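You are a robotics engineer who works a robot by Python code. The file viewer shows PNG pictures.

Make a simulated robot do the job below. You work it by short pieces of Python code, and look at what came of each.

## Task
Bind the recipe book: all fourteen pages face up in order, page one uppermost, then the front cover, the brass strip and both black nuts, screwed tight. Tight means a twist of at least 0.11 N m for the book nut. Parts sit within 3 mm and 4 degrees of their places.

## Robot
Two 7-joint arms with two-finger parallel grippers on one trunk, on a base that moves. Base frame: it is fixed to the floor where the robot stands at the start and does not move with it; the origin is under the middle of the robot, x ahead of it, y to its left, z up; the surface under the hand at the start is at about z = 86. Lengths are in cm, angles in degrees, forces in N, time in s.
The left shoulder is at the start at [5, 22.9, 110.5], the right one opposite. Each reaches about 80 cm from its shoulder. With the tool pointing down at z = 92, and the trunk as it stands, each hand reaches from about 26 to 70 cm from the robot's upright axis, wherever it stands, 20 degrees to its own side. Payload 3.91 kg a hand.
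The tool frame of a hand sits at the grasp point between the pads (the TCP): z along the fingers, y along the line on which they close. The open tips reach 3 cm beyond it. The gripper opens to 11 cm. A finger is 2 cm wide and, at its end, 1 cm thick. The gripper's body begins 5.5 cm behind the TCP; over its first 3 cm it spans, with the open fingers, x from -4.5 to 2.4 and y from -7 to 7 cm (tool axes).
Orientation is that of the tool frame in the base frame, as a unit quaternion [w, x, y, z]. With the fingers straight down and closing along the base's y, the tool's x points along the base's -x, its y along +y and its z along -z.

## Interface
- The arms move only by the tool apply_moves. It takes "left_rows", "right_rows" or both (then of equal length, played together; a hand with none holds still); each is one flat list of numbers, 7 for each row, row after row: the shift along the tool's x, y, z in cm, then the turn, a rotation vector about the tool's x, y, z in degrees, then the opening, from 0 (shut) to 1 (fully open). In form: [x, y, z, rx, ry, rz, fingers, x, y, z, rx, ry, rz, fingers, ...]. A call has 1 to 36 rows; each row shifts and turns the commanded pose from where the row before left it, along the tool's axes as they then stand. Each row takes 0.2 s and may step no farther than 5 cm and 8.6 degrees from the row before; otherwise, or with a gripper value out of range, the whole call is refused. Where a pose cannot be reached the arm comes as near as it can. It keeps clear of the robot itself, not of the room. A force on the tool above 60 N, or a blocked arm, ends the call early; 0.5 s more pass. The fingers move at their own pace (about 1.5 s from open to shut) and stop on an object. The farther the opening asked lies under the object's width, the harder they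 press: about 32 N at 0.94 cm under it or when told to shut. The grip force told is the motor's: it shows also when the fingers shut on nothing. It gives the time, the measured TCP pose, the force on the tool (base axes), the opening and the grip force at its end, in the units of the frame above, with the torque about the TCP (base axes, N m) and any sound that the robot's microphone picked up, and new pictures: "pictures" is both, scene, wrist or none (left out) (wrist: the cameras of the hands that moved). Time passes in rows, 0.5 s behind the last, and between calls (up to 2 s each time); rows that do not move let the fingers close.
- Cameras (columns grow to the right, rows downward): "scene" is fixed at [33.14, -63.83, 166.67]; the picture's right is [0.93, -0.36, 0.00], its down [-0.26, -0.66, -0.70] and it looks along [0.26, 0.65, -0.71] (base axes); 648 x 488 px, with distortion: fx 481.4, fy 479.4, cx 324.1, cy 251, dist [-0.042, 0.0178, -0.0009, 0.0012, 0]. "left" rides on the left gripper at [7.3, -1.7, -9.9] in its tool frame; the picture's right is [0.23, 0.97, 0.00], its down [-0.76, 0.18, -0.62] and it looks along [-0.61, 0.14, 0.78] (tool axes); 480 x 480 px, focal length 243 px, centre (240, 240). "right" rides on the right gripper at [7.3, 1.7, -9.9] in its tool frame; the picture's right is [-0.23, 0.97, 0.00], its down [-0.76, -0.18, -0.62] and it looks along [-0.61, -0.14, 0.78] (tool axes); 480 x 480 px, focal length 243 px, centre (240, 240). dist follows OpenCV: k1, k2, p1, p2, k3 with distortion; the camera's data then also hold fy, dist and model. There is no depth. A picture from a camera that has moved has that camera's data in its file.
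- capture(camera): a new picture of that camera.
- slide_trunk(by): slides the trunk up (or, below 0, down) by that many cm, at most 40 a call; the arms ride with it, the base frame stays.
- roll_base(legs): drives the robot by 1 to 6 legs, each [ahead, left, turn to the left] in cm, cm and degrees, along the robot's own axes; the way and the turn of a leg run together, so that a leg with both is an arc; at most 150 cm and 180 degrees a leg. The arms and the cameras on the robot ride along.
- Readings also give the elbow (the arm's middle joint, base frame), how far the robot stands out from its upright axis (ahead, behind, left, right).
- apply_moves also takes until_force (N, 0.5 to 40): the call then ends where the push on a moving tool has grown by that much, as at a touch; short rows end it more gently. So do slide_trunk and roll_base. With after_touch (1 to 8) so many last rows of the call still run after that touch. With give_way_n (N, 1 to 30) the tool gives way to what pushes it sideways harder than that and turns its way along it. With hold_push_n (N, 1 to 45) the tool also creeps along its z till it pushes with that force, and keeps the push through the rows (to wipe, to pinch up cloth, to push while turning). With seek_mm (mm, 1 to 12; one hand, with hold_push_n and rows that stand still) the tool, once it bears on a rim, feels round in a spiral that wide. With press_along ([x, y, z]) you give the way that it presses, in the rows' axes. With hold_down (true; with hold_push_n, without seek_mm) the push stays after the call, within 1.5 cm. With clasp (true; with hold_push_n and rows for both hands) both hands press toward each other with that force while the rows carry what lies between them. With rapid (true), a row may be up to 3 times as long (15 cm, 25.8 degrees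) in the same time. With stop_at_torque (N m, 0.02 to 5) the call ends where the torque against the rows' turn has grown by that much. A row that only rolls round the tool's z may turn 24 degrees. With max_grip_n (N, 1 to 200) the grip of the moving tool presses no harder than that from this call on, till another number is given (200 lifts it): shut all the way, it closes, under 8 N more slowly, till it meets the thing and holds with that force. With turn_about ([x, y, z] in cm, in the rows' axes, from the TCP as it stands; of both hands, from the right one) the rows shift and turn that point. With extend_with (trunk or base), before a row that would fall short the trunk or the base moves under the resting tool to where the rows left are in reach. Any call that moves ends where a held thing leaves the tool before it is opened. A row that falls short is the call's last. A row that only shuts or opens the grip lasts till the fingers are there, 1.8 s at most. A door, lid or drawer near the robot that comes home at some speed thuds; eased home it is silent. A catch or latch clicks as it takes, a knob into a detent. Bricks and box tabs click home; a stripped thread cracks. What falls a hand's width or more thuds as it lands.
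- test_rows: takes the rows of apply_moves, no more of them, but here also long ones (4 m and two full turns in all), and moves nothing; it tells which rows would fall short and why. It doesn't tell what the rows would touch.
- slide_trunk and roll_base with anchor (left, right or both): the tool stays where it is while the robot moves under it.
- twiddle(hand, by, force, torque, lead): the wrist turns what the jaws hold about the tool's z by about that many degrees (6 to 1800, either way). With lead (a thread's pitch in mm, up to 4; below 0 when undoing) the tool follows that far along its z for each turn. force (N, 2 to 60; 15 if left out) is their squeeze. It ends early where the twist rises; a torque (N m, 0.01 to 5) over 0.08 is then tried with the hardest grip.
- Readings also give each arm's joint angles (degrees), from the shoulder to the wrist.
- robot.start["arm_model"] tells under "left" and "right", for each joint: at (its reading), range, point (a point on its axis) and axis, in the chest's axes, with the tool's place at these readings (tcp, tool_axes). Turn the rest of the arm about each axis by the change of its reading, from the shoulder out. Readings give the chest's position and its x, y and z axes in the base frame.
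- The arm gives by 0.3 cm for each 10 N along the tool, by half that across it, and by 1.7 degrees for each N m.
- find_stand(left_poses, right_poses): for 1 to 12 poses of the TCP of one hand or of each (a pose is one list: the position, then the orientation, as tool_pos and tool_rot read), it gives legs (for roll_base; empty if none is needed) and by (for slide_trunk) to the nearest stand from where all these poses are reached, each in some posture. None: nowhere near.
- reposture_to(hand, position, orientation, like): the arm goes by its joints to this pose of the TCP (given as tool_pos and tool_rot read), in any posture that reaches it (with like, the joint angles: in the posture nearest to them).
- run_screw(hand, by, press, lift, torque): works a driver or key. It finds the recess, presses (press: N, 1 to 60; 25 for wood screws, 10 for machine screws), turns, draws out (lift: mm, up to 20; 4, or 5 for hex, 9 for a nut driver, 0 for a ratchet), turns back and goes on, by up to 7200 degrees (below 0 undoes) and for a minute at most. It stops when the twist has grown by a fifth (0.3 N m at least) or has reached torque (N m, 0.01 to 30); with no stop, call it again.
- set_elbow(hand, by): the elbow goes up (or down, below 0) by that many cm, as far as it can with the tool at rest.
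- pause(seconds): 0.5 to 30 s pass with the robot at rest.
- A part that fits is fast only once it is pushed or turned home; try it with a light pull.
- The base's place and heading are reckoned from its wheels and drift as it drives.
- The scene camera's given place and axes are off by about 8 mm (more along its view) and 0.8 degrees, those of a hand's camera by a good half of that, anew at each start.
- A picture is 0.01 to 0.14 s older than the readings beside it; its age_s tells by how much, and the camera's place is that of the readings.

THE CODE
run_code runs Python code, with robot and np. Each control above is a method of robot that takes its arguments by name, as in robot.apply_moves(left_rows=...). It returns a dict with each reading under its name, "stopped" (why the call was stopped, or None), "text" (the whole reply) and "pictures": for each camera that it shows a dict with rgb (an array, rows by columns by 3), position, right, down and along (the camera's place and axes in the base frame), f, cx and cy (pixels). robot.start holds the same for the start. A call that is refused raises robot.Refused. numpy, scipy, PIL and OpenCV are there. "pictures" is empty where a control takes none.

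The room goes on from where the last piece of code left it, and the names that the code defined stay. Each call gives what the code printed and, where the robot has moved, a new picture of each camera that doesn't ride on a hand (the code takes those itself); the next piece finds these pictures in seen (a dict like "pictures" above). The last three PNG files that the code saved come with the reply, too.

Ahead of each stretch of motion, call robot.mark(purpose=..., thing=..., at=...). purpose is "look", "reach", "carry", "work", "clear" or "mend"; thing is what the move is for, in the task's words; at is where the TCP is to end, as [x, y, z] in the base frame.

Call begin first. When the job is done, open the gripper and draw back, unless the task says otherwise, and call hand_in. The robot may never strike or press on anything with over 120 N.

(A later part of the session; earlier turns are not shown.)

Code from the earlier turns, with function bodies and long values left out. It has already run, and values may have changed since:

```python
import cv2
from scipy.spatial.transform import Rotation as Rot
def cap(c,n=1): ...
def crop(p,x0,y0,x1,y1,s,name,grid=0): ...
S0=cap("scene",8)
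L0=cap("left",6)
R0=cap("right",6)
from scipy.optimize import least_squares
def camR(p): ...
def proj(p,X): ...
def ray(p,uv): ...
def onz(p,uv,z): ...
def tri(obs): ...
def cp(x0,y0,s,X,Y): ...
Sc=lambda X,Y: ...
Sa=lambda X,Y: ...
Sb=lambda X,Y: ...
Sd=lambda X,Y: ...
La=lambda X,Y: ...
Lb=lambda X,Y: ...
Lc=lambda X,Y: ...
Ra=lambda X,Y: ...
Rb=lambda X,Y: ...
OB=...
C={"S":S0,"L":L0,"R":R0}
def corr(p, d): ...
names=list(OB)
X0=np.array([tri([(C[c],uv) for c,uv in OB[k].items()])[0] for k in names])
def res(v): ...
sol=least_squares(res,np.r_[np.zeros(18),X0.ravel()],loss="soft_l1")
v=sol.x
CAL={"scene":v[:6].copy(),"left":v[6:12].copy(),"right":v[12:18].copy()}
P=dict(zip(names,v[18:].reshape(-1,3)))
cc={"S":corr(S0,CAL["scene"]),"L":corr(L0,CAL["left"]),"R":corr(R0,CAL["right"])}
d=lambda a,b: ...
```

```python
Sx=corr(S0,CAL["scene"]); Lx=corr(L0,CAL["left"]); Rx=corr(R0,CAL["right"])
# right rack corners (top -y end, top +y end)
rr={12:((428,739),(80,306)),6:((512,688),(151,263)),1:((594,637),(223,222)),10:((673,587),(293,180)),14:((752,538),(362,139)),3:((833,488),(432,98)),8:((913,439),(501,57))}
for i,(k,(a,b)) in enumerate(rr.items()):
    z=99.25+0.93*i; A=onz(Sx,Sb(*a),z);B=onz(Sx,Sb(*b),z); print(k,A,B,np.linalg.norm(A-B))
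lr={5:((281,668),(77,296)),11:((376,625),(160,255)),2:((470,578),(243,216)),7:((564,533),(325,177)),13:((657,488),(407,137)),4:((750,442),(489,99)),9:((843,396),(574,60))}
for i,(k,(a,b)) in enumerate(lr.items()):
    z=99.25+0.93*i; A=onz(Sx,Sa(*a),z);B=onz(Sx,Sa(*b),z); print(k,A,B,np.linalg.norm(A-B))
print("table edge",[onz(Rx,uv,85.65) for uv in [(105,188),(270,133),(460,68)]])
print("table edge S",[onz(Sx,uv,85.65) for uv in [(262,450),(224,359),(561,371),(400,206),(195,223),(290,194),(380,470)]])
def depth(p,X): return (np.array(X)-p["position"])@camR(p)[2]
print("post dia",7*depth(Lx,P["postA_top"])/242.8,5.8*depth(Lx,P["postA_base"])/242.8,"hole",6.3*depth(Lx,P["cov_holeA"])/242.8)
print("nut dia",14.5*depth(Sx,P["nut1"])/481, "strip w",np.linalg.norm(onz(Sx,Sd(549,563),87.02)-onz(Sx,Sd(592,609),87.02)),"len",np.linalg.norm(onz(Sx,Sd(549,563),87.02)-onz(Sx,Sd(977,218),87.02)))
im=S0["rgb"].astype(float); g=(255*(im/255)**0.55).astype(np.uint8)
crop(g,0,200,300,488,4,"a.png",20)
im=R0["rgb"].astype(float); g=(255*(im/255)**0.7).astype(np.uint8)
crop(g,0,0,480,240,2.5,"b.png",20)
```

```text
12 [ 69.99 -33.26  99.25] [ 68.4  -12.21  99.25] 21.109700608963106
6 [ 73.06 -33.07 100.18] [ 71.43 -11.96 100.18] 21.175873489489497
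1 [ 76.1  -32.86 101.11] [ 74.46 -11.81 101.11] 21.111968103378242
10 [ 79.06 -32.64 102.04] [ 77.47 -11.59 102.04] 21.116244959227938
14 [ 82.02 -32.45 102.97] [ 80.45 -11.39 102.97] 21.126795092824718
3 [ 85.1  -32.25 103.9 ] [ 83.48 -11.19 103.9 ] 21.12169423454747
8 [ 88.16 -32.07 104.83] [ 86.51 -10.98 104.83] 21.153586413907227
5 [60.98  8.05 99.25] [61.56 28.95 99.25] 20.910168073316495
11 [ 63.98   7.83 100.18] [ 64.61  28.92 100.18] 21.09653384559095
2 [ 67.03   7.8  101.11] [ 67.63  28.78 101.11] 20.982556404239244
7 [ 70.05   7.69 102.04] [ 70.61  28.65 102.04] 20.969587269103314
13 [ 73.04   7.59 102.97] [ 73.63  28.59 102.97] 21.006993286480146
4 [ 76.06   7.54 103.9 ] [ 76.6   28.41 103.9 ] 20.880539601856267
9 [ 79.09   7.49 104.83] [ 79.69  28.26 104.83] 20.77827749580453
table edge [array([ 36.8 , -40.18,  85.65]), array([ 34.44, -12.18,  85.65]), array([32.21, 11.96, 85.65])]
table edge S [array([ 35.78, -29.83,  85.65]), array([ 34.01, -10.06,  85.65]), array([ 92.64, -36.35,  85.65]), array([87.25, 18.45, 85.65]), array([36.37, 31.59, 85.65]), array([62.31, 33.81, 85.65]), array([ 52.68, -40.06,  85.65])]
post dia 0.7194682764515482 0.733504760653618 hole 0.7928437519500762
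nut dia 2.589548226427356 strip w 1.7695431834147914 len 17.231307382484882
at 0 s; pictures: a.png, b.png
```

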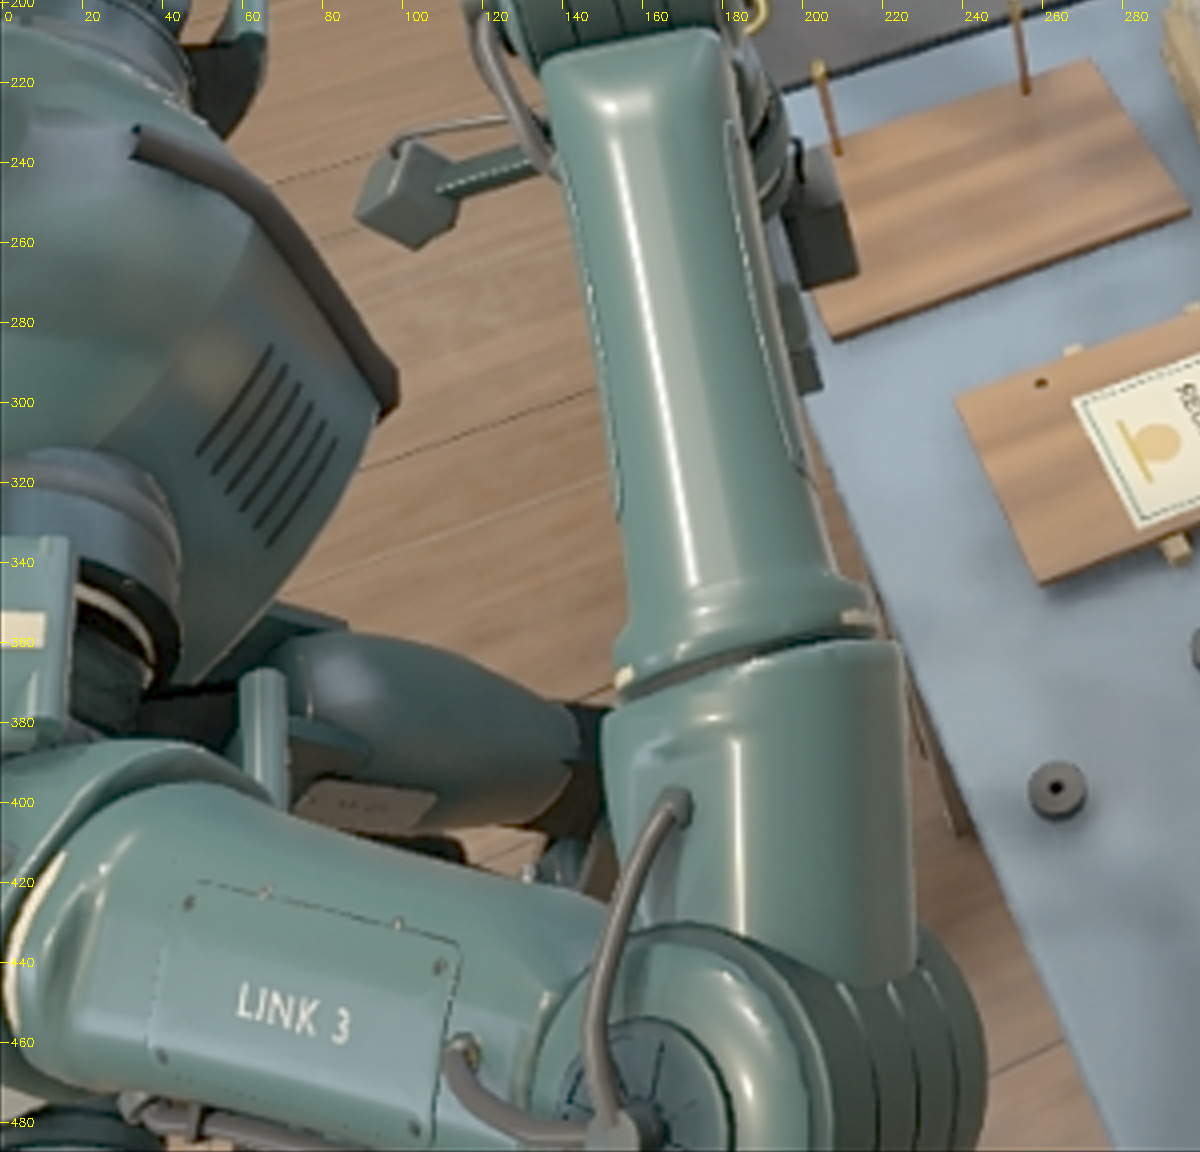

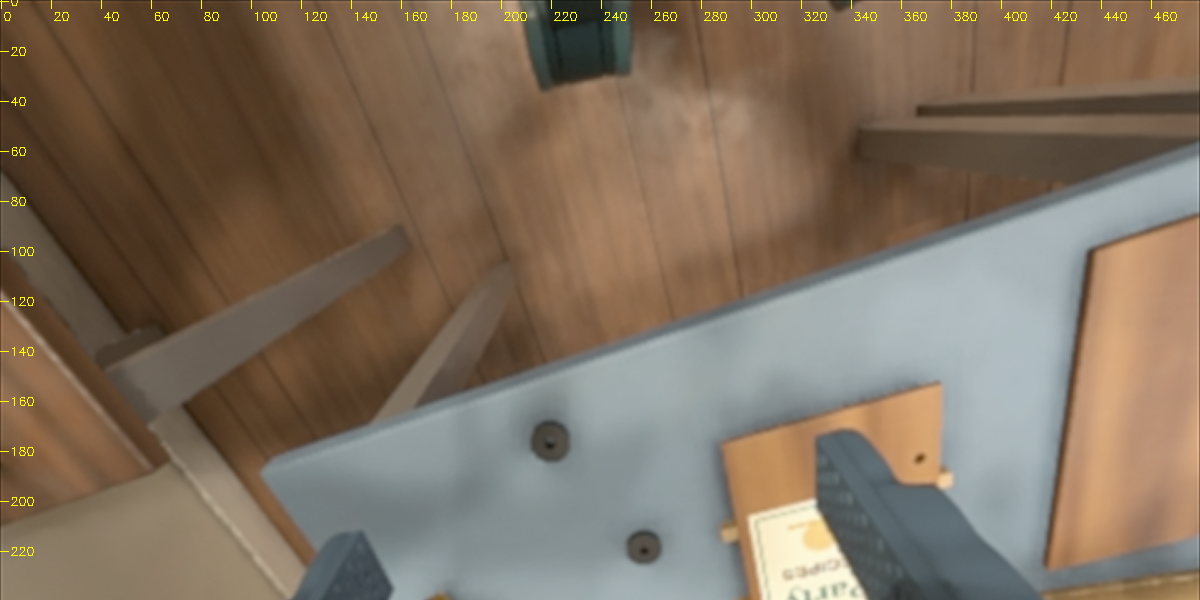

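```python
Rc=lambda X,Y:cp(0,0,2.5,X,Y)
print("legs",[onz(Rx,Rc(*a),0) for a in [(400,228),(410,245),(505,263),(515,285),(860,125),(860,160),(918,108)]])
print("wheel",[onz(Rx,Rc(*a),z) for a in [(545,88),(630,72)] for z in (10,40,60)])
print("wall base",[onz(Rx,Rc(*a),0) for a in [(185,400),(300,545),(0,175),(130,335)]])
im=S0["rgb"].astype(float); g=(255*(im/255)**0.6).astype(np.uint8)
crop(g,330,100,648,488,3,"a.png",20)
im=R0["rgb"].astype(float); g=(255*(im/255)**0.7).astype(np.uint8)
crop(g,0,60,240,400,3.5,"b.png",20)
im=S0["rgb"].astype(float); g=(255*(im/255)**0.55).astype(np.uint8)
crop(g,160,0,290,180,7,"c.png",10)
```

```text
legs [array([ 30.38, -51.58,   0.  ]), array([ 33.16, -50.96,   0.  ]), array([ 39.62, -35.57,   0.  ]), array([ 43.41, -34.94,   0.  ]), array([33.92, 25.63,  0.  ]), array([38.58, 25.77,  0.  ]), array([33.82, 34.41,  0.  ])]
wheel [array([ 18.73, -21.22,  10.  ]), array([ 20.17, -19.33,  40.  ]), array([ 21.13, -18.07,  60.  ]), array([19.79, -9.14, 10.  ]), array([ 20.95, -10.47,  40.  ]), array([ 21.72, -11.36,  60.  ])]
wall base [array([  48.39, -107.27,    0.  ]), array([  85.55, -102.89,    0.  ]), array([   8.33, -113.02,    0.  ]), array([  34.96, -109.48,    0.  ])]
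at 0 s; pictures: a.png, b.png, c.png
```

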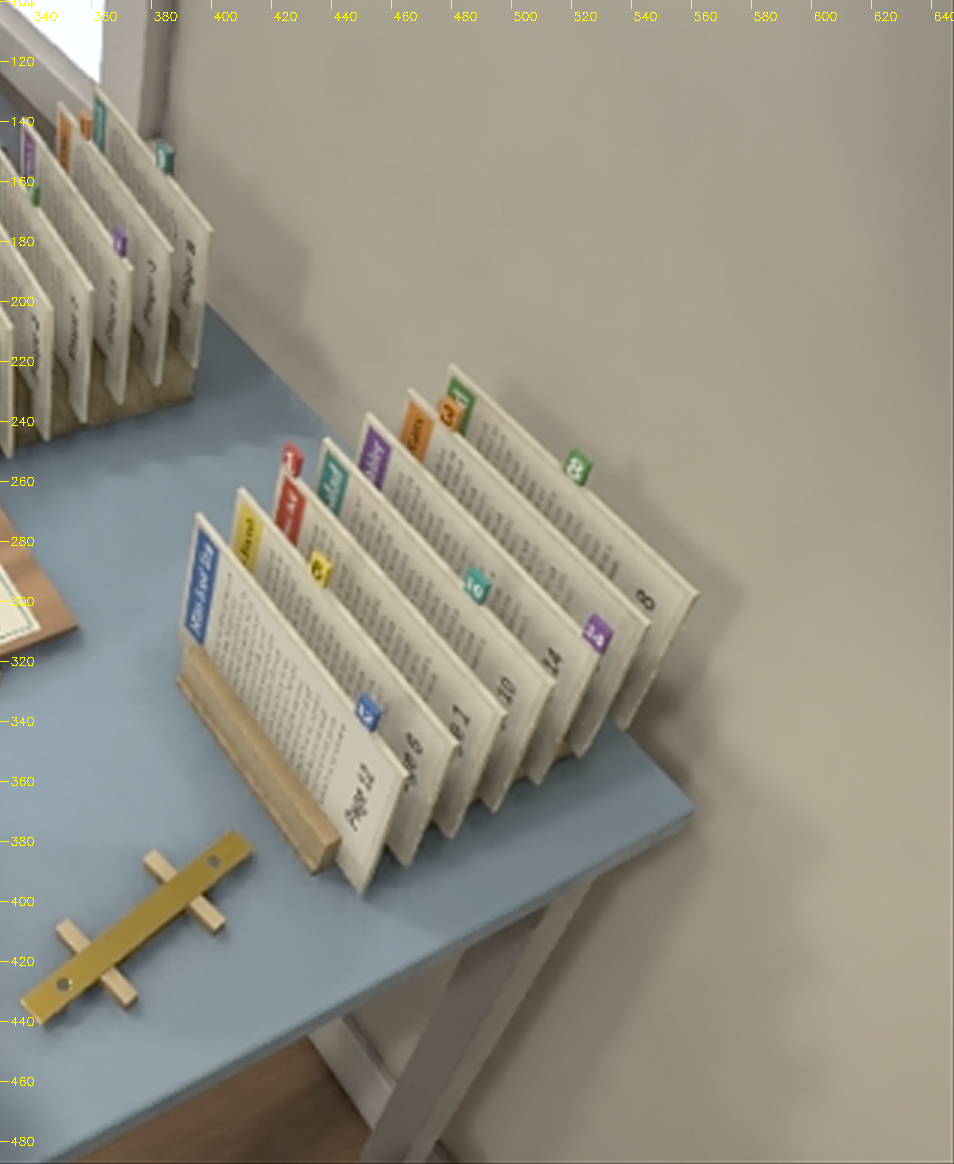

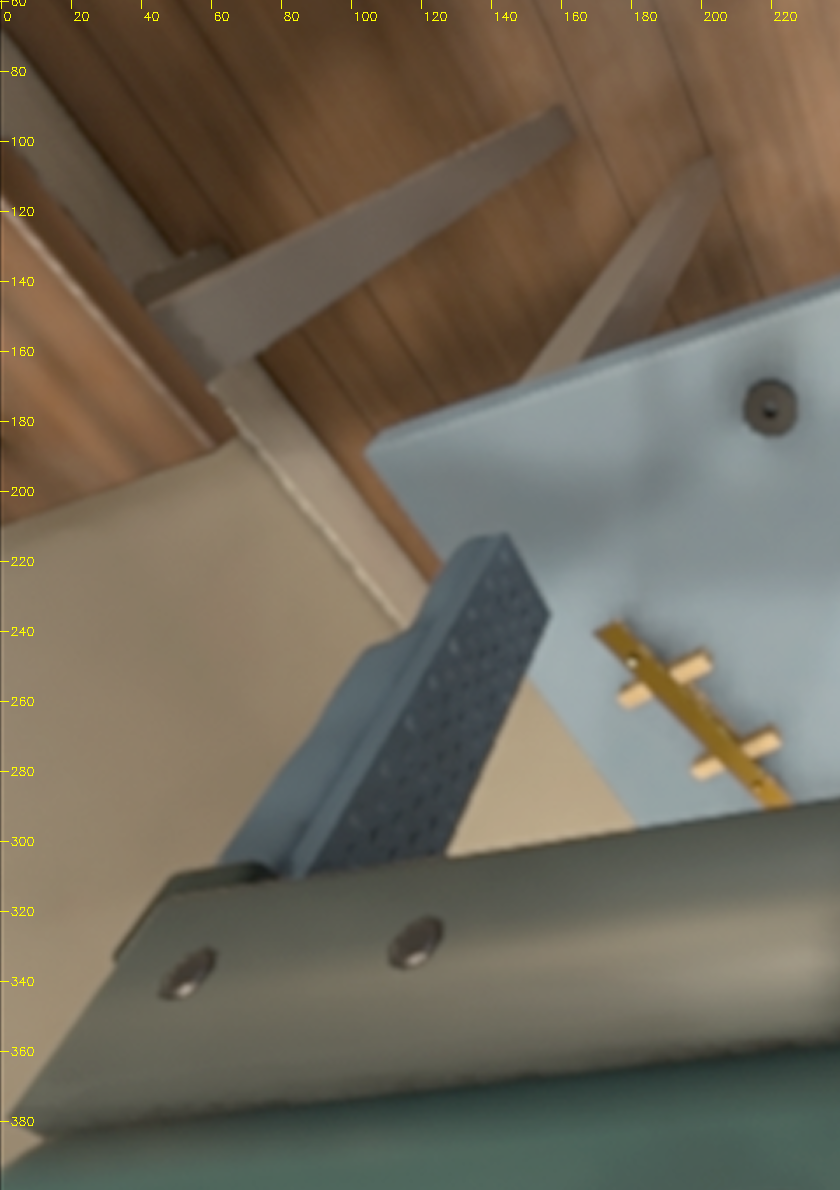

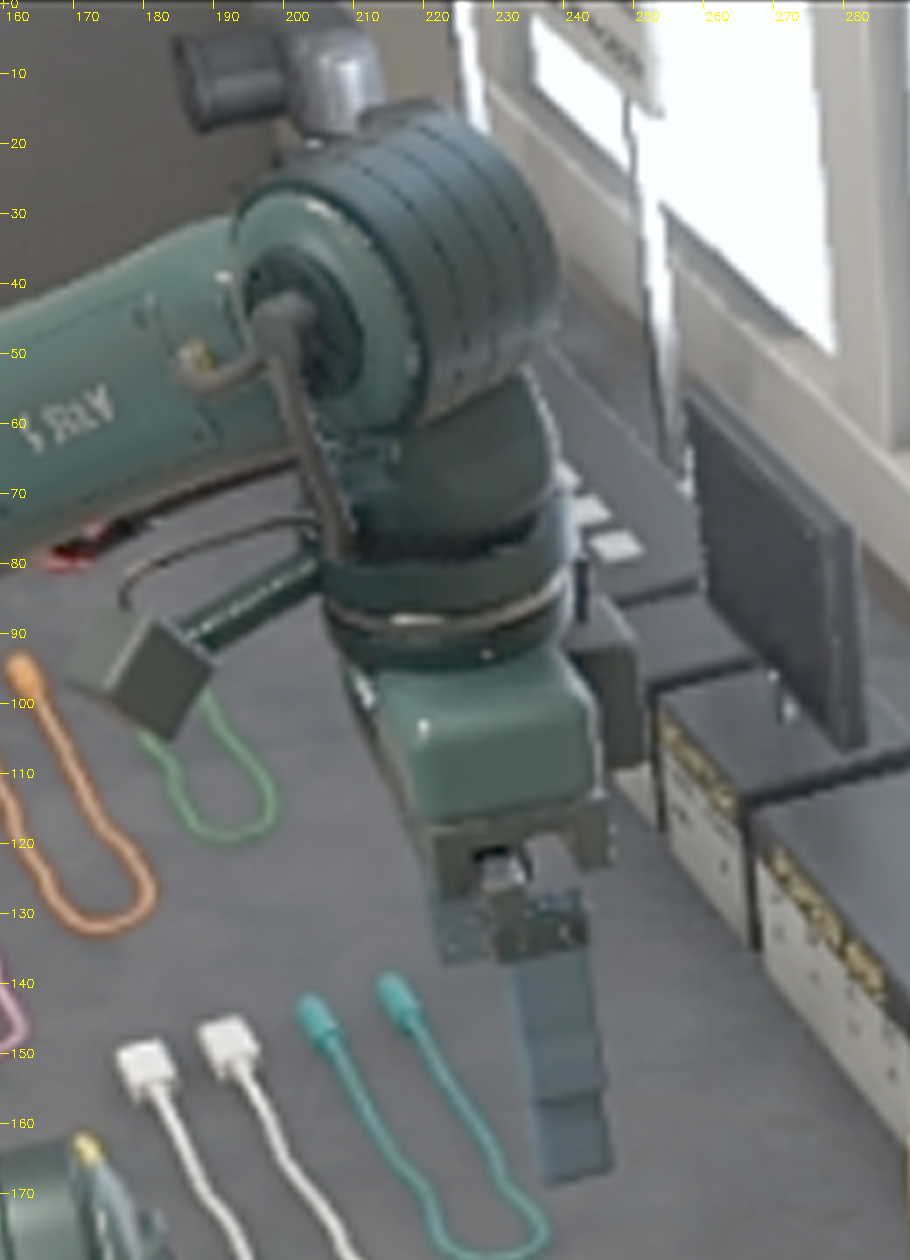

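```python
Se=lambda X,Y:cp(330,100,3,X,Y)
print("floor-wall",[onz(Sx,Se(*a),0) for a in [(311,1042),(369,1138)]])
print("baseboard top",[onz(Sx,Se(*a),z) for a in [(345,1018),(388,1083),(437,1140),(458,1163)] for z in (8,10,12)])
print("table far",[onz(Sx,Se(*a),85.65) for a in [(694,809),(625,730),(210,308)]])
def q2R(q): return Rot.from_quat([q[1],q[2],q[3],q[0]]).as_matrix()
def R2q(R):
    x,y,z,w=Rot.from_matrix(R).as_quat(); return [w,x,y,z]
st=robot.start
def tool_ray(p,pos,Rm,uv): return Rm.T@(p["position"]-pos), Rm.T@ray(p,uv)
for nm,p,pts in [("right",Rx,[(2,380),(464,333),(413,262),(47,315),(458,277),(437,254),(33,333)]),("left",Lx,[(472,389),(425,320),(40,262)])]:
    pos=np.array(st[nm+"_tool_pos"]);Rm=q2R(st[nm+"_tool_rot"])
    for uv in pts:
        o,dv=tool_ray(p,pos,Rm,uv); print(nm,uv,[o+dv*(x-o[0])/dv[0] for x in (2.4,2.0,1.2)])
# finger outline
for nm,p,pts in [("right",Rx,[(326,174),(338,171),(345,174),(360,192),(373,193),(390,211),(410,230),(428,253),(352,194),(326,200)]),("left",Lx,[(143,171),(133,167),(125,168),(105,190),(91,190),(333,211),(342,212),(360,238),(372,245)])]:
    pos=np.array(st[nm+"_tool_pos"]);Rm=q2R(st[nm+"_tool_rot"])
    for uv in pts:
        o,dv=tool_ray(p,pos,Rm,uv); print(nm,uv,[o+dv*(x-o[0])/dv[0] for x in (1.0,)])
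```

```text
floor-wall [array([ 93.75, -14.  ,   0.  ]), array([ 94.17, -25.87,   0.  ])]
baseboard top [array([ 95.77, -15.47,   8.  ]), array([ 94.98, -16.09,  10.  ]), array([ 94.19, -16.7 ,  12.  ]), array([ 96.27, -23.49,   8.  ]), array([ 95.47, -24.01,  10.  ]), array([ 94.68, -24.53,  12.  ]), array([ 97.78, -30.59,   8.  ]), array([ 96.97, -31.02,  10.  ]), array([ 96.16, -31.44,  12.  ]), array([ 98.49, -33.4 ,   8.  ]), array([ 97.67, -33.79,  10.  ]), array([ 96.85, -34.18,  12.  ])]
table far [array([ 92.89, -36.06,  85.65]), array([ 92.73, -29.53,  85.65]), array([87.87, 19.82, 85.65])]
right (2, 380) [array([ 2.4 , -5.39, -7.39]), array([ 2.  , -5.97, -7.19]), array([ 1.2 , -7.14, -6.77])]
right (464, 333) [array([ 2.4 ,  4.84, -7.49]), array([ 2.  ,  5.09, -7.29]), array([ 1.2 ,  5.59, -6.89])]
right (413, 262) [array([ 2.4 ,  4.93, -5.62]), array([ 2.  ,  5.19, -5.27]), array([ 1.2 ,  5.71, -4.57])]
right (47, 315) [array([ 2.4 , -5.46, -5.53]), array([ 2.  , -6.05, -5.17]), array([ 1.2 , -7.22, -4.46])]
right (458, 277) [array([ 2.4 ,  5.53, -6.24]), array([ 2.  ,  5.84, -5.94]), array([ 1.2 ,  6.45, -5.34])]
right (437, 254) [array([ 2.4 ,  5.55, -5.48]), array([ 2.  ,  5.86, -5.12]), array([ 1.2 ,  6.47, -4.4 ])]
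right (33, 333) [array([ 2.4 , -5.5 , -6.12]), array([ 2.  , -6.09, -5.81]), array([ 1.2 , -7.27, -5.2 ])]
left (472, 389) [array([ 2.4 ,  4.76, -7.61]), array([ 2.  ,  5.31, -7.43]), array([ 1.2 ,  6.41, -7.05])]
left (425, 320) [array([ 2.4 ,  4.75, -5.87]), array([ 2.  ,  5.29, -5.53]), array([ 1.2 ,  6.39, -4.85])]
left (40, 262) [array([ 2.4 , -5.12, -5.89]), array([ 2.  , -5.42, -5.56]), array([ 1.2 , -6.02, -4.88])]
right (326, 174) [array([1.  , 5.11, 2.75])]
right (338, 171) [array([1.  , 5.76, 2.81])]
right (345, 174) [array([1.  , 5.96, 2.3 ])]
right (360, 192) [array([1.  , 5.97, 0.25])]
right (373, 193) [array([ 1.  ,  6.42, -0.04])]
right (390, 211) [array([ 1.  ,  6.44, -1.59])]
right (410, 230) [array([ 1.  ,  6.51, -2.9 ])]
right (428, 253) [array([ 1.  ,  6.42, -4.12])]
right (352, 194) [array([1.  , 5.6 , 0.21])]
right (326, 200) [array([1.  , 4.4 , 0.13])]
left (143, 171) [array([ 1.  , -5.41,  2.26])]
left (133, 167) [array([ 1.  , -5.99,  2.47])]
left (125, 168) [array([ 1.  , -6.28,  2.17])]
left (105, 190) [array([ 1.  , -6.24, -0.24])]
left (91, 190) [array([ 1.  , -6.72, -0.46])]
left (333, 211) [array([1.  , 5.29, 2.3 ])]
left (342, 212) [array([1.  , 5.9 , 2.42])]
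left (360, 238) [array([ 1.  ,  6.03, -0.03])]
left (372, 245) [array([ 1.  ,  6.51, -0.45])]
at 0 s; pictures: none, as the robot has not moved
```

```python
AM=robot.start["arm_model"]
def fk(hand,q,full=False):
    m=AM[hand]; R=np.eye(3); t=np.zeros(3); pts=[];axs=[]
    for i in range(7):
        a=np.array(m["axis"][i]);a=a/np.linalg.norm(a); p=np.array(m["point"][i])
        pts.append(R@p+t); axs.append(R@a)
        Ri=Rot.from_rotvec(a*np.radians(q[i]-m["at"][i])).as_matrix()
        t=t+R@(p-Ri@p); R=R@Ri
    T=R@np.array(m["tcp"])+t; Rt=R@np.array(m["tool_axes"]).T
    return (T,Rt,np.array(pts),np.array(axs)) if full else (T,Rt)
Rz=lambda a:Rot.from_euler("z",a,degrees=True).as_matrix()
Rxm=lambda a:Rot.from_euler("x",a,degrees=True).as_matrix()
Rym=lambda a:Rot.from_euler("y",a,degrees=True).as_matrix()
def frame(x=None,y=None,z=None):
    z=np.array(z,float); z/=np.linalg.norm(z)
    if x is not None:
        x=np.array(x,float); x-=z*(x@z); x/=np.linalg.norm(x); y=np.cross(z,x)
    else:
        y=np.array(y,float); y-=z*(y@z); y/=np.linalg.norm(y); x=np.cross(y,z)
    return np.stack([x,y,z],1)
def pose(p,R): return [float(a) for a in p]+[float(a) for a in R2q(R)]
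for opt,sx in ((1,-1),(2,1)):
    Rr=Rz(4.4)@frame(x=[0,sx,0],z=[0,0,-1]); Rl=Rz(-1.6)@frame(x=[0,sx,0],z=[0,0,-1])
    Rb_=Rz(5.4)@Rxm(-8)@frame(x=[sx,0,0],z=[0,1,0])
    ps={"p8":pose([87.3,-21.5,105],Rr),"p8up":pose([87.3,-21.5,120],Rr),"p12":pose([69.2,-22.7,99.2],Rr),"p9":pose([79.4,18,105],Rl),"p9up":pose([79.4,18,120],Rl),"p5":pose([61.3,18.5,99.2],Rl),"book":pose([45.7,13,93],Rb_),"bookup":pose([45.7,13,98],Rb_)}
    for ks in (["p8"],["p9"],["book"],["p8","book"],["p9","book"],list(ps)):
        try:
            r=robot.find_stand(right_poses=[ps[k] for k in ks]); print(opt,ks,r["text"])
        except Exception as e: print(opt,ks,"ERR",e)
print([onz(Sx,(100,298),z) for z in (95,100,105,110)])
print([onz(Sx,(150,390),z) for z in (30,40,50,60)])
print([onz(Rx,(335,3),z) for z in (0,10,20)])
```

```text
1 ['p8'] legs: [[15.0, 0.0, 0.0], [0.0, 0.0, 30.0]]
by: 10.0
1 ['p9'] legs: [[7.5, 7.5, 0.0], [0.0, 0.0, 90.0]]
by: 10.0
1 ['book'] legs: []
by: 0.0
1 ['p8', 'book'] legs: [[15.0, 0.0, 0.0], [0.0, 0.0, 30.0]]
by: 10.0
1 ['p9', 'book'] legs: [[7.5, 7.5, 0.0], [0.0, 0.0, 90.0]]
by: 10.0
1 ['p8', 'p8up', 'p12', 'p9', 'p9up', 'p5', 'book', 'bookup'] legs: None
by: None
2 ['p8'] legs: [[15.0, 0.0, 0.0], [0.0, 0.0, 30.0]]
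by: 10.0
2 ['p9'] legs: [[7.5, 7.5, 0.0], [0.0, 0.0, 90.0]]
by: 10.0
2 ['book'] legs: []
by: 0.0
2 ['p8', 'book'] legs: [[15.0, 0.0, 0.0], [0.0, 0.0, 30.0]]
by: 10.0
2 ['p9', 'book'] legs: [[7.5, 7.5, 0.0], [0.0, 0.0, 90.0]]
by: 10.0
2 ['p8', 'p8up', 'p12', 'p9', 'p9up', 'p5', 'book', 'bookup'] legs: None
by: None
[array([14.86,  5.59, 95.  ]), array([ 16.18,   0.66, 100.  ]), array([ 17.51,  -4.27, 105.  ]), array([ 18.83,  -9.21, 110.  ])]
[array([10.03, 24.93, 30.  ]), array([11.77, 18.36, 40.  ]), array([13.5 , 11.79, 50.  ]), array([15.24,  5.22, 60.  ])]
[array([19.41, 22.14,  0.  ]), array([19.79, 19.18, 10.  ]), array([20.18, 16.23, 20.  ])]
at 0 s; pictures: scene
```

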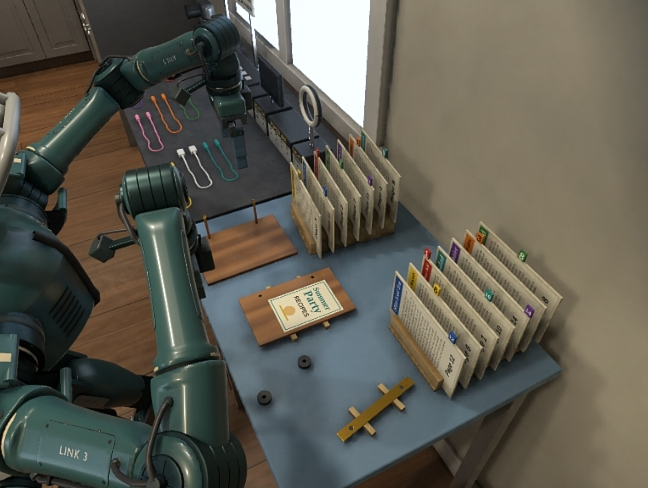

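```python
def ik(hand,T,Rt,q0,iters=60):
    q=np.array(q0,float); rg=np.array(AM[hand]["range"])
    for it in range(iters):
        p,R,pts,axs=fk(hand,q,True)
        e=np.r_[T-p,20*Rot.from_matrix(Rt@R.T).as_rotvec()]
        if np.linalg.norm(e)<0.01: break
        J=np.vstack([np.cross(axs,p-pts).T,20*axs.T])
        dq=J.T@np.linalg.solve(J@J.T+1.0*np.eye(6),e); dq=np.degrees(dq)
        m=np.abs(dq).max(); 
        if m>20: dq*=20/m
        q=np.clip(q+dq,rg[:,0],rg[:,1])
    return q,np.linalg.norm(e)
def margin(hand,q):
    rg=np.array(AM[hand]["range"]); return np.minimum(q-rg[:,0],rg[:,1]-q)
rng=np.random.default_rng(0)
def allik(hand,p,R,stand,n=40):
    c=np.array([stand[0],stand[1],110.5+stand[3]]); B=Rz(stand[2]); T=B.T@(np.array(p)-c); Rt=B.T@R
    rg=np.array(AM[hand]["range"]); out=[]
    for i in range(n):
        q,e=ik(hand,T,Rt,rng.uniform(rg[:,0],rg[:,1]) if i%2 else np.clip(np.array(AM[hand]["at"])+rng.normal(0,40,7),rg[:,0],rg[:,1]))
        if e<0.05: out.append((margin(hand,q).min(),q,c+B@fk(hand,q,True)[2][3]))
    out.sort(key=lambda a:-a[0]); return out
stand=(14,3.5,36,14)
for opt,sx in ((1,-1),(2,1)):
    Rr=Rz(4.4)@frame(x=[0,sx,0],z=[0,0,-1]); Rl=Rz(-1.6)@frame(x=[0,sx,0],z=[0,0,-1])
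    Rb_=Rz(5.4)@Rxm(-8)@frame(x=[sx,0,0],z=[0,1,0])
    ps={"p8":([87.3,-21.5,105],Rr),"p8up":([87.3,-21.5,120],Rr),"p12":([69.2,-22.7,99.2],Rr),"p12up":([69.2,-22.7,114],Rr),"p9":([79.4,18,105],Rl),"p9up":([79.4,18,120],Rl),"p5":([61.3,18.5,99.2],Rl),"book":([45.7,13,93],Rb_),"cover":([51.7,-10,92],Rb_)}
    for k,(p,R) in ps.items():
        o=allik("right",p,R,stand,30)
        print(opt,k,len(o))
        for m,q,el in o[:3]: print("     ",round(m),q.round(),el.round())
```

```text
1 p8 15
      32 [  97.   21.  102.   52. -104.  -83. -130.] [ 62.  -6. 127.]
      24 [88. 20. 87. 52. 94. 91. 50.] [ 62.  -6. 123.]
      23 [ 109.   69. -124.   52.  -75.   82.  101.] [ 58. -28. 128.]
1 p8up 8
      20 [-45. 123.  31.  42. 119. -95. -85.] [ 58. -25. 136.]
      19 [-46. 122.  35.  42. 116. -96. -84.] [ 58. -25. 135.]
      18 [-41. 129.   9.  42. 137. -89. -89.] [ 57. -23. 138.]
1 p12 14
      34 [ 100.  104. -109.  107.  -95.   81.  125.] [ 45. -40. 123.]
      30 [110.   7. 117. 107.  77.  58.  16.] [ 58.   0. 134.]
      29 [ 111.  105. -118.  107.   83.  -84.  -55.] [ 45. -40. 121.]
1 p12up 7
      27 [ 42. 112. -41. 106. -74.  88. 122.] [ 44. -39. 133.]
      26 [ 26. 121. -36. 106. -65.  78. 118.] [ 43. -37. 139.]
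      1 [-51.  78.  74. 106. -92. 114. 126.] [ 47. -39. 121.]
1 p9 7
      23 [ 103.   26. -124.   52.  -63.   77.  147.] [ 61.  -5. 130.]
      4 [  68.   18.  -31.   52. -142.  111.  140.] [ 59.  -2. 115.]
      2 [  66.   15.  -23.   52.   29. -113.  -44.] [ 59.  -1. 114.]
1 p9up 4
      8 [113. -15. 115.  42.  62.  95. 104.] [ 51.  10. 136.]
      6 [ 101.  -17.   81.   42.  -88. -106.  -78.] [ 51.  11. 131.]
      0 [ 122.   15. -147.   42.  -36.   87.  136.] [ 57.  -2. 139.]
1 p5 7
      22 [ 72.  37. -77.  98.  76. -93.   6.] [ 62. -12. 117.]
      20 [ 109.   31. -127.   98.  104.  -61.    6.] [ 61.  -8. 132.]
      14 [  63.   35.  -65.   98.   69. -101.    3.] [ 60. -11. 113.]
1 book 20
      23 [-29.   4.   6. 121.  87. -63.   6.] [ 22. -22.  97.]
      23 [ 36.  66. -97. 121.  67.  27.  64.] [ 54. -29. 113.]
      23 [  18.   66.  -76.  121. -127.  -20. -107.] [ 52. -31. 111.]
1 cover 12
      15 [  -3.   92.  -72.  104. -149.  -64.  -84.] [ 50. -37. 123.]
      15 [   4.   92.  -79.  104. -149.  -64.  -84.] [ 50. -37. 123.]
      13 [  40.   92. -115.  104. -151.  -63.  -83.] [ 50. -37. 123.]
2 p8 24
      31 [ 105.   70. -115.   52.  -79.   84.  -78.] [ 58. -28. 127.]
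      30 [ 100.   71. -108.   52.  -82.   85.  -78.] [ 58. -28. 126.]
      28 [  96.   71. -101.   52.  -85.   87.  -78.] [ 58. -28. 125.]
2 p8up 17
      23 [ 117.   24.  104.   42. -125.  -92.   58.] [ 60.  -9. 137.]
      21 [ 115.   24.  100.   42. -120.  -94.   57.] [ 60.  -9. 136.]
      20 [-45. 123.  31.  42. 119. -95.  95.] [ 58. -25. 136.]
2 p12 24
      37 [ 45. 105. -66. 107. -86.  68. -55.] [ 46. -39. 129.]
      37 [ 78. 103. -92. 107. -91.  76. -55.] [ 46. -40. 125.]
      37 [ 80. 103. -94. 107. -92.  77. -55.] [ 46. -40. 125.]
2 p12up 19
      21 [ 54. 108. -48. 106. -78.  94. -56.] [ 45. -40. 130.]
      16 [ 14. 131. -35. 106. -53.  67. -69.] [ 43. -33. 144.]
      14 [ 73. 104. -61. 106. -83. 101. -55.] [ 45. -40. 127.]
2 p9 22
      33 [  98.   28. -110.   52.  -75.   82.  -31.] [ 62.  -6. 128.]
      31 [  95.   29. -104.   52.  -79.   84.  -30.] [ 62.  -6. 127.]
      24 [ 88.  29. -87.  52. -93.  91. -30.] [ 62.  -7. 124.]
2 p9up 21
      21 [ 115.   22. -121.   42.  -59.   94.  -37.] [ 59.  -4. 136.]
      17 [ 111.   23. -109.   42.  -69.   98.  -36.] [ 60.  -4. 134.]
      17 [ 111.   23. -109.   42.  -70.   98.  -36.] [ 60.  -4. 134.]
2 p5 15
      40 [  94.   37. -107.   98.  -88.   75.    8.] [ 63. -11. 126.]
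      40 [  94.   37. -107.   98.  -89.   75.    8.] [ 63. -11. 126.]
      38 [  92.   37. -104.   98.  -90.   77.    8.] [ 63. -11. 125.]
2 book 9
      23 [  30.   66.  -91.  121.   63.   25. -114.] [ 54. -30. 112.]
      23 [ -6.  59. -47. 121.   7.  13. -66.] [ 46. -33. 107.]
      23 [ -9.  58. -43. 121.  -2.  13. -58.] [ 45. -34. 107.]
2 cover 15
      40 [ 23.  91. -98. 104.  30.  63. -83.] [ 50. -37. 123.]
      40 [ 10.  91. -85. 104.  30.  64. -83.] [ 50. -37. 123.]
      19 [-47.  29.  30. 104. -51.  76. -16.] [ 26. -36. 105.]
at 0 s; pictures: none, as the robot has not moved
```

```python
sx=1
Rr=Rz(4.4)@frame(x=[0,sx,0],z=[0,0,-1]); Rl=Rz(-1.6)@frame(x=[0,sx,0],z=[0,0,-1])
Rb_=Rz(5.4)@Rxm(-8)@frame(x=[sx,0,0],z=[0,1,0])
def fs(lst):
    r=robot.find_stand(right_poses=[pose(p,Rr) for p in lst]); return r["text"].replace("\n"," ")
for y in (-30,-20,-10,0,10,18):
    for x in (66,70,74,78,82,86,90,94):
        print(x,y,fs([[x,y,105]]))
print(fs([[87.3,-21.5,105],[79.4,18,105]]))
print(fs([[87.3,-21.5,105],[79.4,12,105]]))
print(fs([[87.3,-15,105],[79.4,12,105]]))
```

```text
66 -30 legs: [[15.0, 0.0, 0.0]] by: 0.0
70 -30 legs: [[15.0, 0.0, 0.0], [0.0, 0.0, 15.0]] by: 0.0
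74 -30 legs: [[15.0, -7.5, 0.0], [0.0, 0.0, 15.0]] by: 10.0
78 -30 legs: [[15.0, 0.0, 0.0], [0.0, 0.0, 30.0]] by: 10.0
82 -30 legs: [[15.0, -7.5, 0.0], [0.0, 0.0, 30.0]] by: 10.0
86 -30 legs: [[15.0, -7.5, 0.0], [0.0, 0.0, 30.0]] by: 10.0
90 -30 legs: [[60.0, -75.0, 0.0], [0.0, 0.0, 90.0]] by: 0.0
94 -30 legs: [[60.0, -75.0, 0.0], [0.0, 0.0, 90.0]] by: 0.0
66 -20 legs: [[15.0, 0.0, 0.0]] by: 0.0
70 -20 legs: [[15.0, 0.0, 0.0], [0.0, 0.0, 15.0]] by: 0.0
74 -20 legs: [[15.0, 0.0, 0.0], [0.0, 0.0, 15.0]] by: 10.0
78 -20 legs: [[15.0, 0.0, 0.0], [0.0, 0.0, 30.0]] by: 0.0
82 -20 legs: [[15.0, 0.0, 0.0], [0.0, 0.0, 30.0]] by: 10.0
86 -20 legs: [[15.0, 0.0, 0.0], [0.0, 0.0, 30.0]] by: 10.0
90 -20 legs: [[60.0, -75.0, 0.0], [0.0, 0.0, 90.0]] by: 10.0
94 -20 legs: [[60.0, -75.0, 0.0], [0.0, 0.0, 90.0]] by: 10.0
66 -10 legs: [[15.0, 0.0, 0.0]] by: 10.0
70 -10 legs: [[15.0, 0.0, 0.0], [0.0, 0.0, 15.0]] by: 0.0
74 -10 legs: [[15.0, 0.0, 0.0], [0.0, 0.0, 30.0]] by: 0.0
78 -10 legs: [[15.0, 0.0, 0.0], [0.0, 0.0, 30.0]] by: 10.0
82 -10 legs: [[15.0, 0.0, 0.0], [0.0, 0.0, 30.0]] by: 10.0
86 -10 legs: [[15.0, 0.0, 0.0], [0.0, 0.0, 30.0]] by: 10.0
90 -10 legs: [[15.0, -7.5, 0.0], [0.0, 0.0, 90.0]] by: -10.0
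94 -10 legs: None by: None
66 0 legs: [[15.0, 0.0, 0.0], [0.0, 0.0, 15.0]] by: 0.0
70 0 legs: [[15.0, 0.0, 0.0], [0.0, 0.0, 15.0]] by: 10.0
74 0 legs: [[15.0, 0.0, 0.0], [0.0, 0.0, 30.0]] by: 0.0
78 0 legs: [[7.5, 0.0, 0.0], [0.0, 0.0, 60.0]] by: 10.0
82 0 legs: [[7.5, 7.5, 0.0], [0.0, 0.0, 60.0]] by: 10.0
86 0 legs: [[7.5, 7.5, 0.0], [0.0, 0.0, 60.0]] by: 10.0
90 0 legs: [[15.0, -7.5, 0.0], [0.0, 0.0, 90.0]] by: -10.0
94 0 legs: None by: None
66 10 legs: [[7.5, 7.5, 0.0], [0.0, 0.0, 30.0]] by: 0.0
70 10 legs: [[15.0, 0.0, 0.0], [0.0, 0.0, 30.0]] by: 10.0
74 10 legs: [[7.5, 7.5, 0.0], [0.0, 0.0, 60.0]] by: 0.0
78 10 legs: [[7.5, 7.5, 0.0], [0.0, 0.0, 60.0]] by: 10.0
82 10 legs: [[7.5, 7.5, 0.0], [0.0, 0.0, 60.0]] by: 10.0
86 10 legs: [[7.5, 7.5, 0.0], [0.0, 0.0, 60.0]] by: 10.0
90 10 legs: None by: None
94 10 legs: None by: None
66 18 legs: [[7.5, 0.0, 0.0], [0.0, 0.0, 60.0]] by: 0.0
70 18 legs: [[7.5, 7.5, 0.0], [0.0, 0.0, 60.0]] by: 0.0
74 18 legs: [[7.5, 7.5, 0.0], [0.0, 0.0, 60.0]] by: 10.0
78 18 legs: [[7.5, 7.5, 0.0], [0.0, 0.0, 90.0]] by: 10.0
82 18 legs: [[7.5, 7.5, 0.0], [0.0, 0.0, 90.0]] by: 10.0
86 18 legs: [[7.5, 7.5, 0.0], [0.0, 0.0, 90.0]] by: 10.0
90 18 legs: None by: None
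94 18 legs: None by: None
legs: [[15.0, -7.5, 0.0], [0.0, 0.0, 90.0]] by: -10.0
legs: [[15.0, 0.0, 0.0], [0.0, 0.0, 30.0]] by: 10.0
legs: [[15.0, -7.5, 0.0], [0.0, 0.0, 90.0]] by: -10.0
at 0 s; pictures: scene
```

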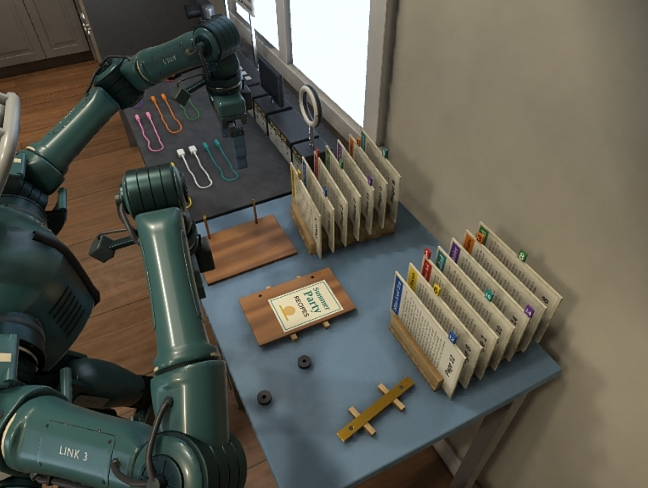

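```python
VIEWS={"S0":S0,"L0":L0,"R0":R0}
ST={}
def upd(r):
    global ST
    ST={k:v for k,v in r.items() if k not in("pictures","text")}; return r
def show(r,hands=("right",)):
    s=f"t={r['clock']} stop={r['stopped']}"
    for h in hands: s+=f" | {h} p={r[h+'_tool_pos']} w={r[h+'_gripper_width']} gf={r[h+'_finger_force']} F={r[h+'_wrist_force']} T={r[h+'_ft_torque']} q={r[h+'_joint angles']} el={r[h+'_elbow']}"
    print(s)
robot.mark(purpose="reach",thing="page 14",at=[81.2,-21.9,118])
r=upd(robot.slide_trunk(by=13)); print(r["text"])
VIEWS["L1"]=cap("left",4); VIEWS["R1"]=cap("right",4)
r=upd(robot.roll_base(legs=[[13.8,-3.7,38]])); print(r["text"])
VIEWS["L2"]=cap("left",4); VIEWS["R2"]=cap("right",4); VIEWS["S2"]=cap("scene",4)
crop(VIEWS["L2"],0,0,480,330,2,"a.png"); crop(VIEWS["R2"],0,0,480,330,2,"b.png")
```

```text
clock: 2.2
left_tool_pos: [46.75, 19.11, 128.26]
left_tool_rot: [0.0, -0.001, 1.0, 0.001]
left_wrist_force: [0.8, 0.3, 0.1]
left_ft_torque: [0.01, 0.02, 0.01]
left_gripper_width: 11.0
left_finger_force: 0.1
left_joint angles: [112.8, 36.0, -79.6, 83.5, -72.7, 115.0, -126.7]
left_elbow: [28.97, 39.66, 133.84]
right_tool_pos: [31.66, -15.96, 125.64]
right_tool_rot: [0.0, 0.001, 1.0, 0.0]
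right_wrist_force: [-0.3, 1.4, -0.2]
right_ft_torque: [0.0, -0.02, 0.0]
right_gripper_width: 11.0
right_finger_force: 0.0
right_joint angles: [106.7, 42.7, -64.4, 118.6, -59.1, 114.6, -94.2]
right_elbow: [27.68, -42.8, 131.04]
trunk travel left (down, up): [-45.5, 4.8]
robot x, y, heading: [0.03, 0.1, 0.0]
stands out: [51.5, 29.5, 46.3, 49.4]
chest position: [0.0, 0.08, 123.43]
chest axes: [[1.0, 0.0, -0.0002], [0.0, 1.0, 0.0], [0.0002, 0.0, 1.0]]
clock: 4.5
left_tool_pos: [39.18, 45.05, 128.26]
left_tool_rot: [0.0, -0.332, 0.943, 0.0]
left_wrist_force: [-0.1, -0.2, 0.6]
left_ft_torque: [0.0, -0.02, 0.03]
left_gripper_width: 11.0
left_finger_force: 0.0
left_joint angles: [112.9, 35.9, -79.6, 83.4, -72.7, 115.1, -126.8]
left_elbow: [12.62, 49.94, 133.78]
right_tool_pos: [48.88, 8.25, 125.66]
right_tool_rot: [0.0, -0.331, 0.944, 0.0]
right_wrist_force: [-0.5, 0.4, 0.9]
right_ft_torque: [0.0, 0.0, 0.02]
right_gripper_width: 11.0
right_finger_force: 0.1
right_joint angles: [106.7, 42.6, -64.4, 118.5, -59.0, 114.6, -94.2]
right_elbow: [62.48, -14.75, 131.08]
trunk travel left (down, up): [-45.5, 4.8]
robot x, y, heading: [14.59, 1.25, 38.7]
stands out: [51.4, 29.5, 46.2, 49.4]
chest position: [14.31, 1.03, 123.51]
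chest axes: [[0.7816, 0.6238, 0.0005], [-0.6238, 0.7816, 0.0002], [-0.0003, -0.0004, 1.0]]
at 4 s; pictures: scene, a.png, b.png
```

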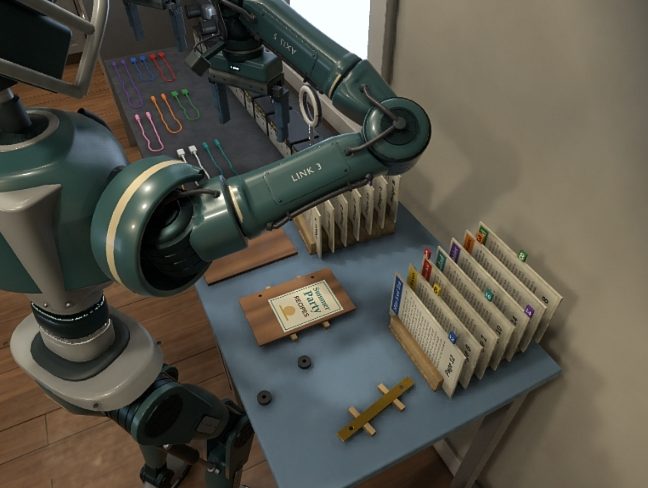

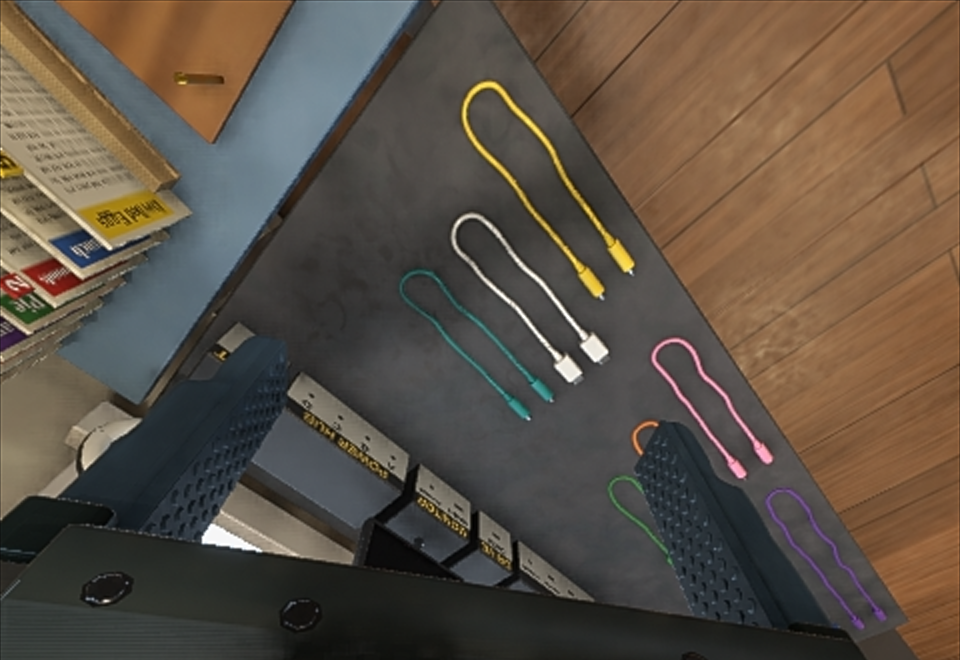

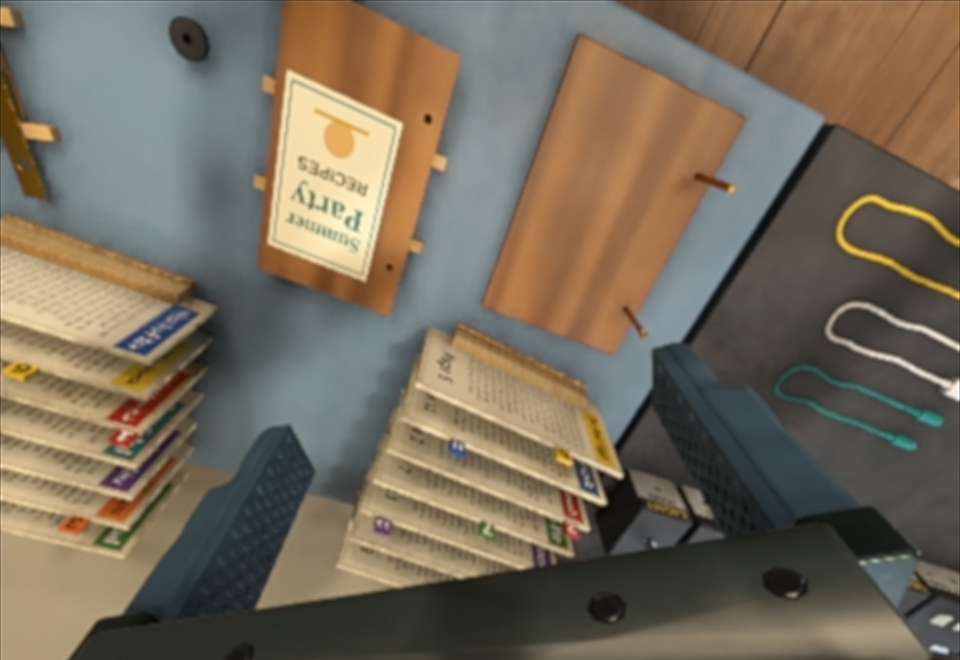

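```python
crop(VIEWS["R2"],230,0,390,190,6,"a.png",10)
crop(VIEWS["R2"],120,0,240,170,7,"b.png",10)
crop(VIEWS["R2"],0,95,120,290,6,"c.png",10)
```

```text
at 4 s; pictures: a.png, b.png, c.png
```

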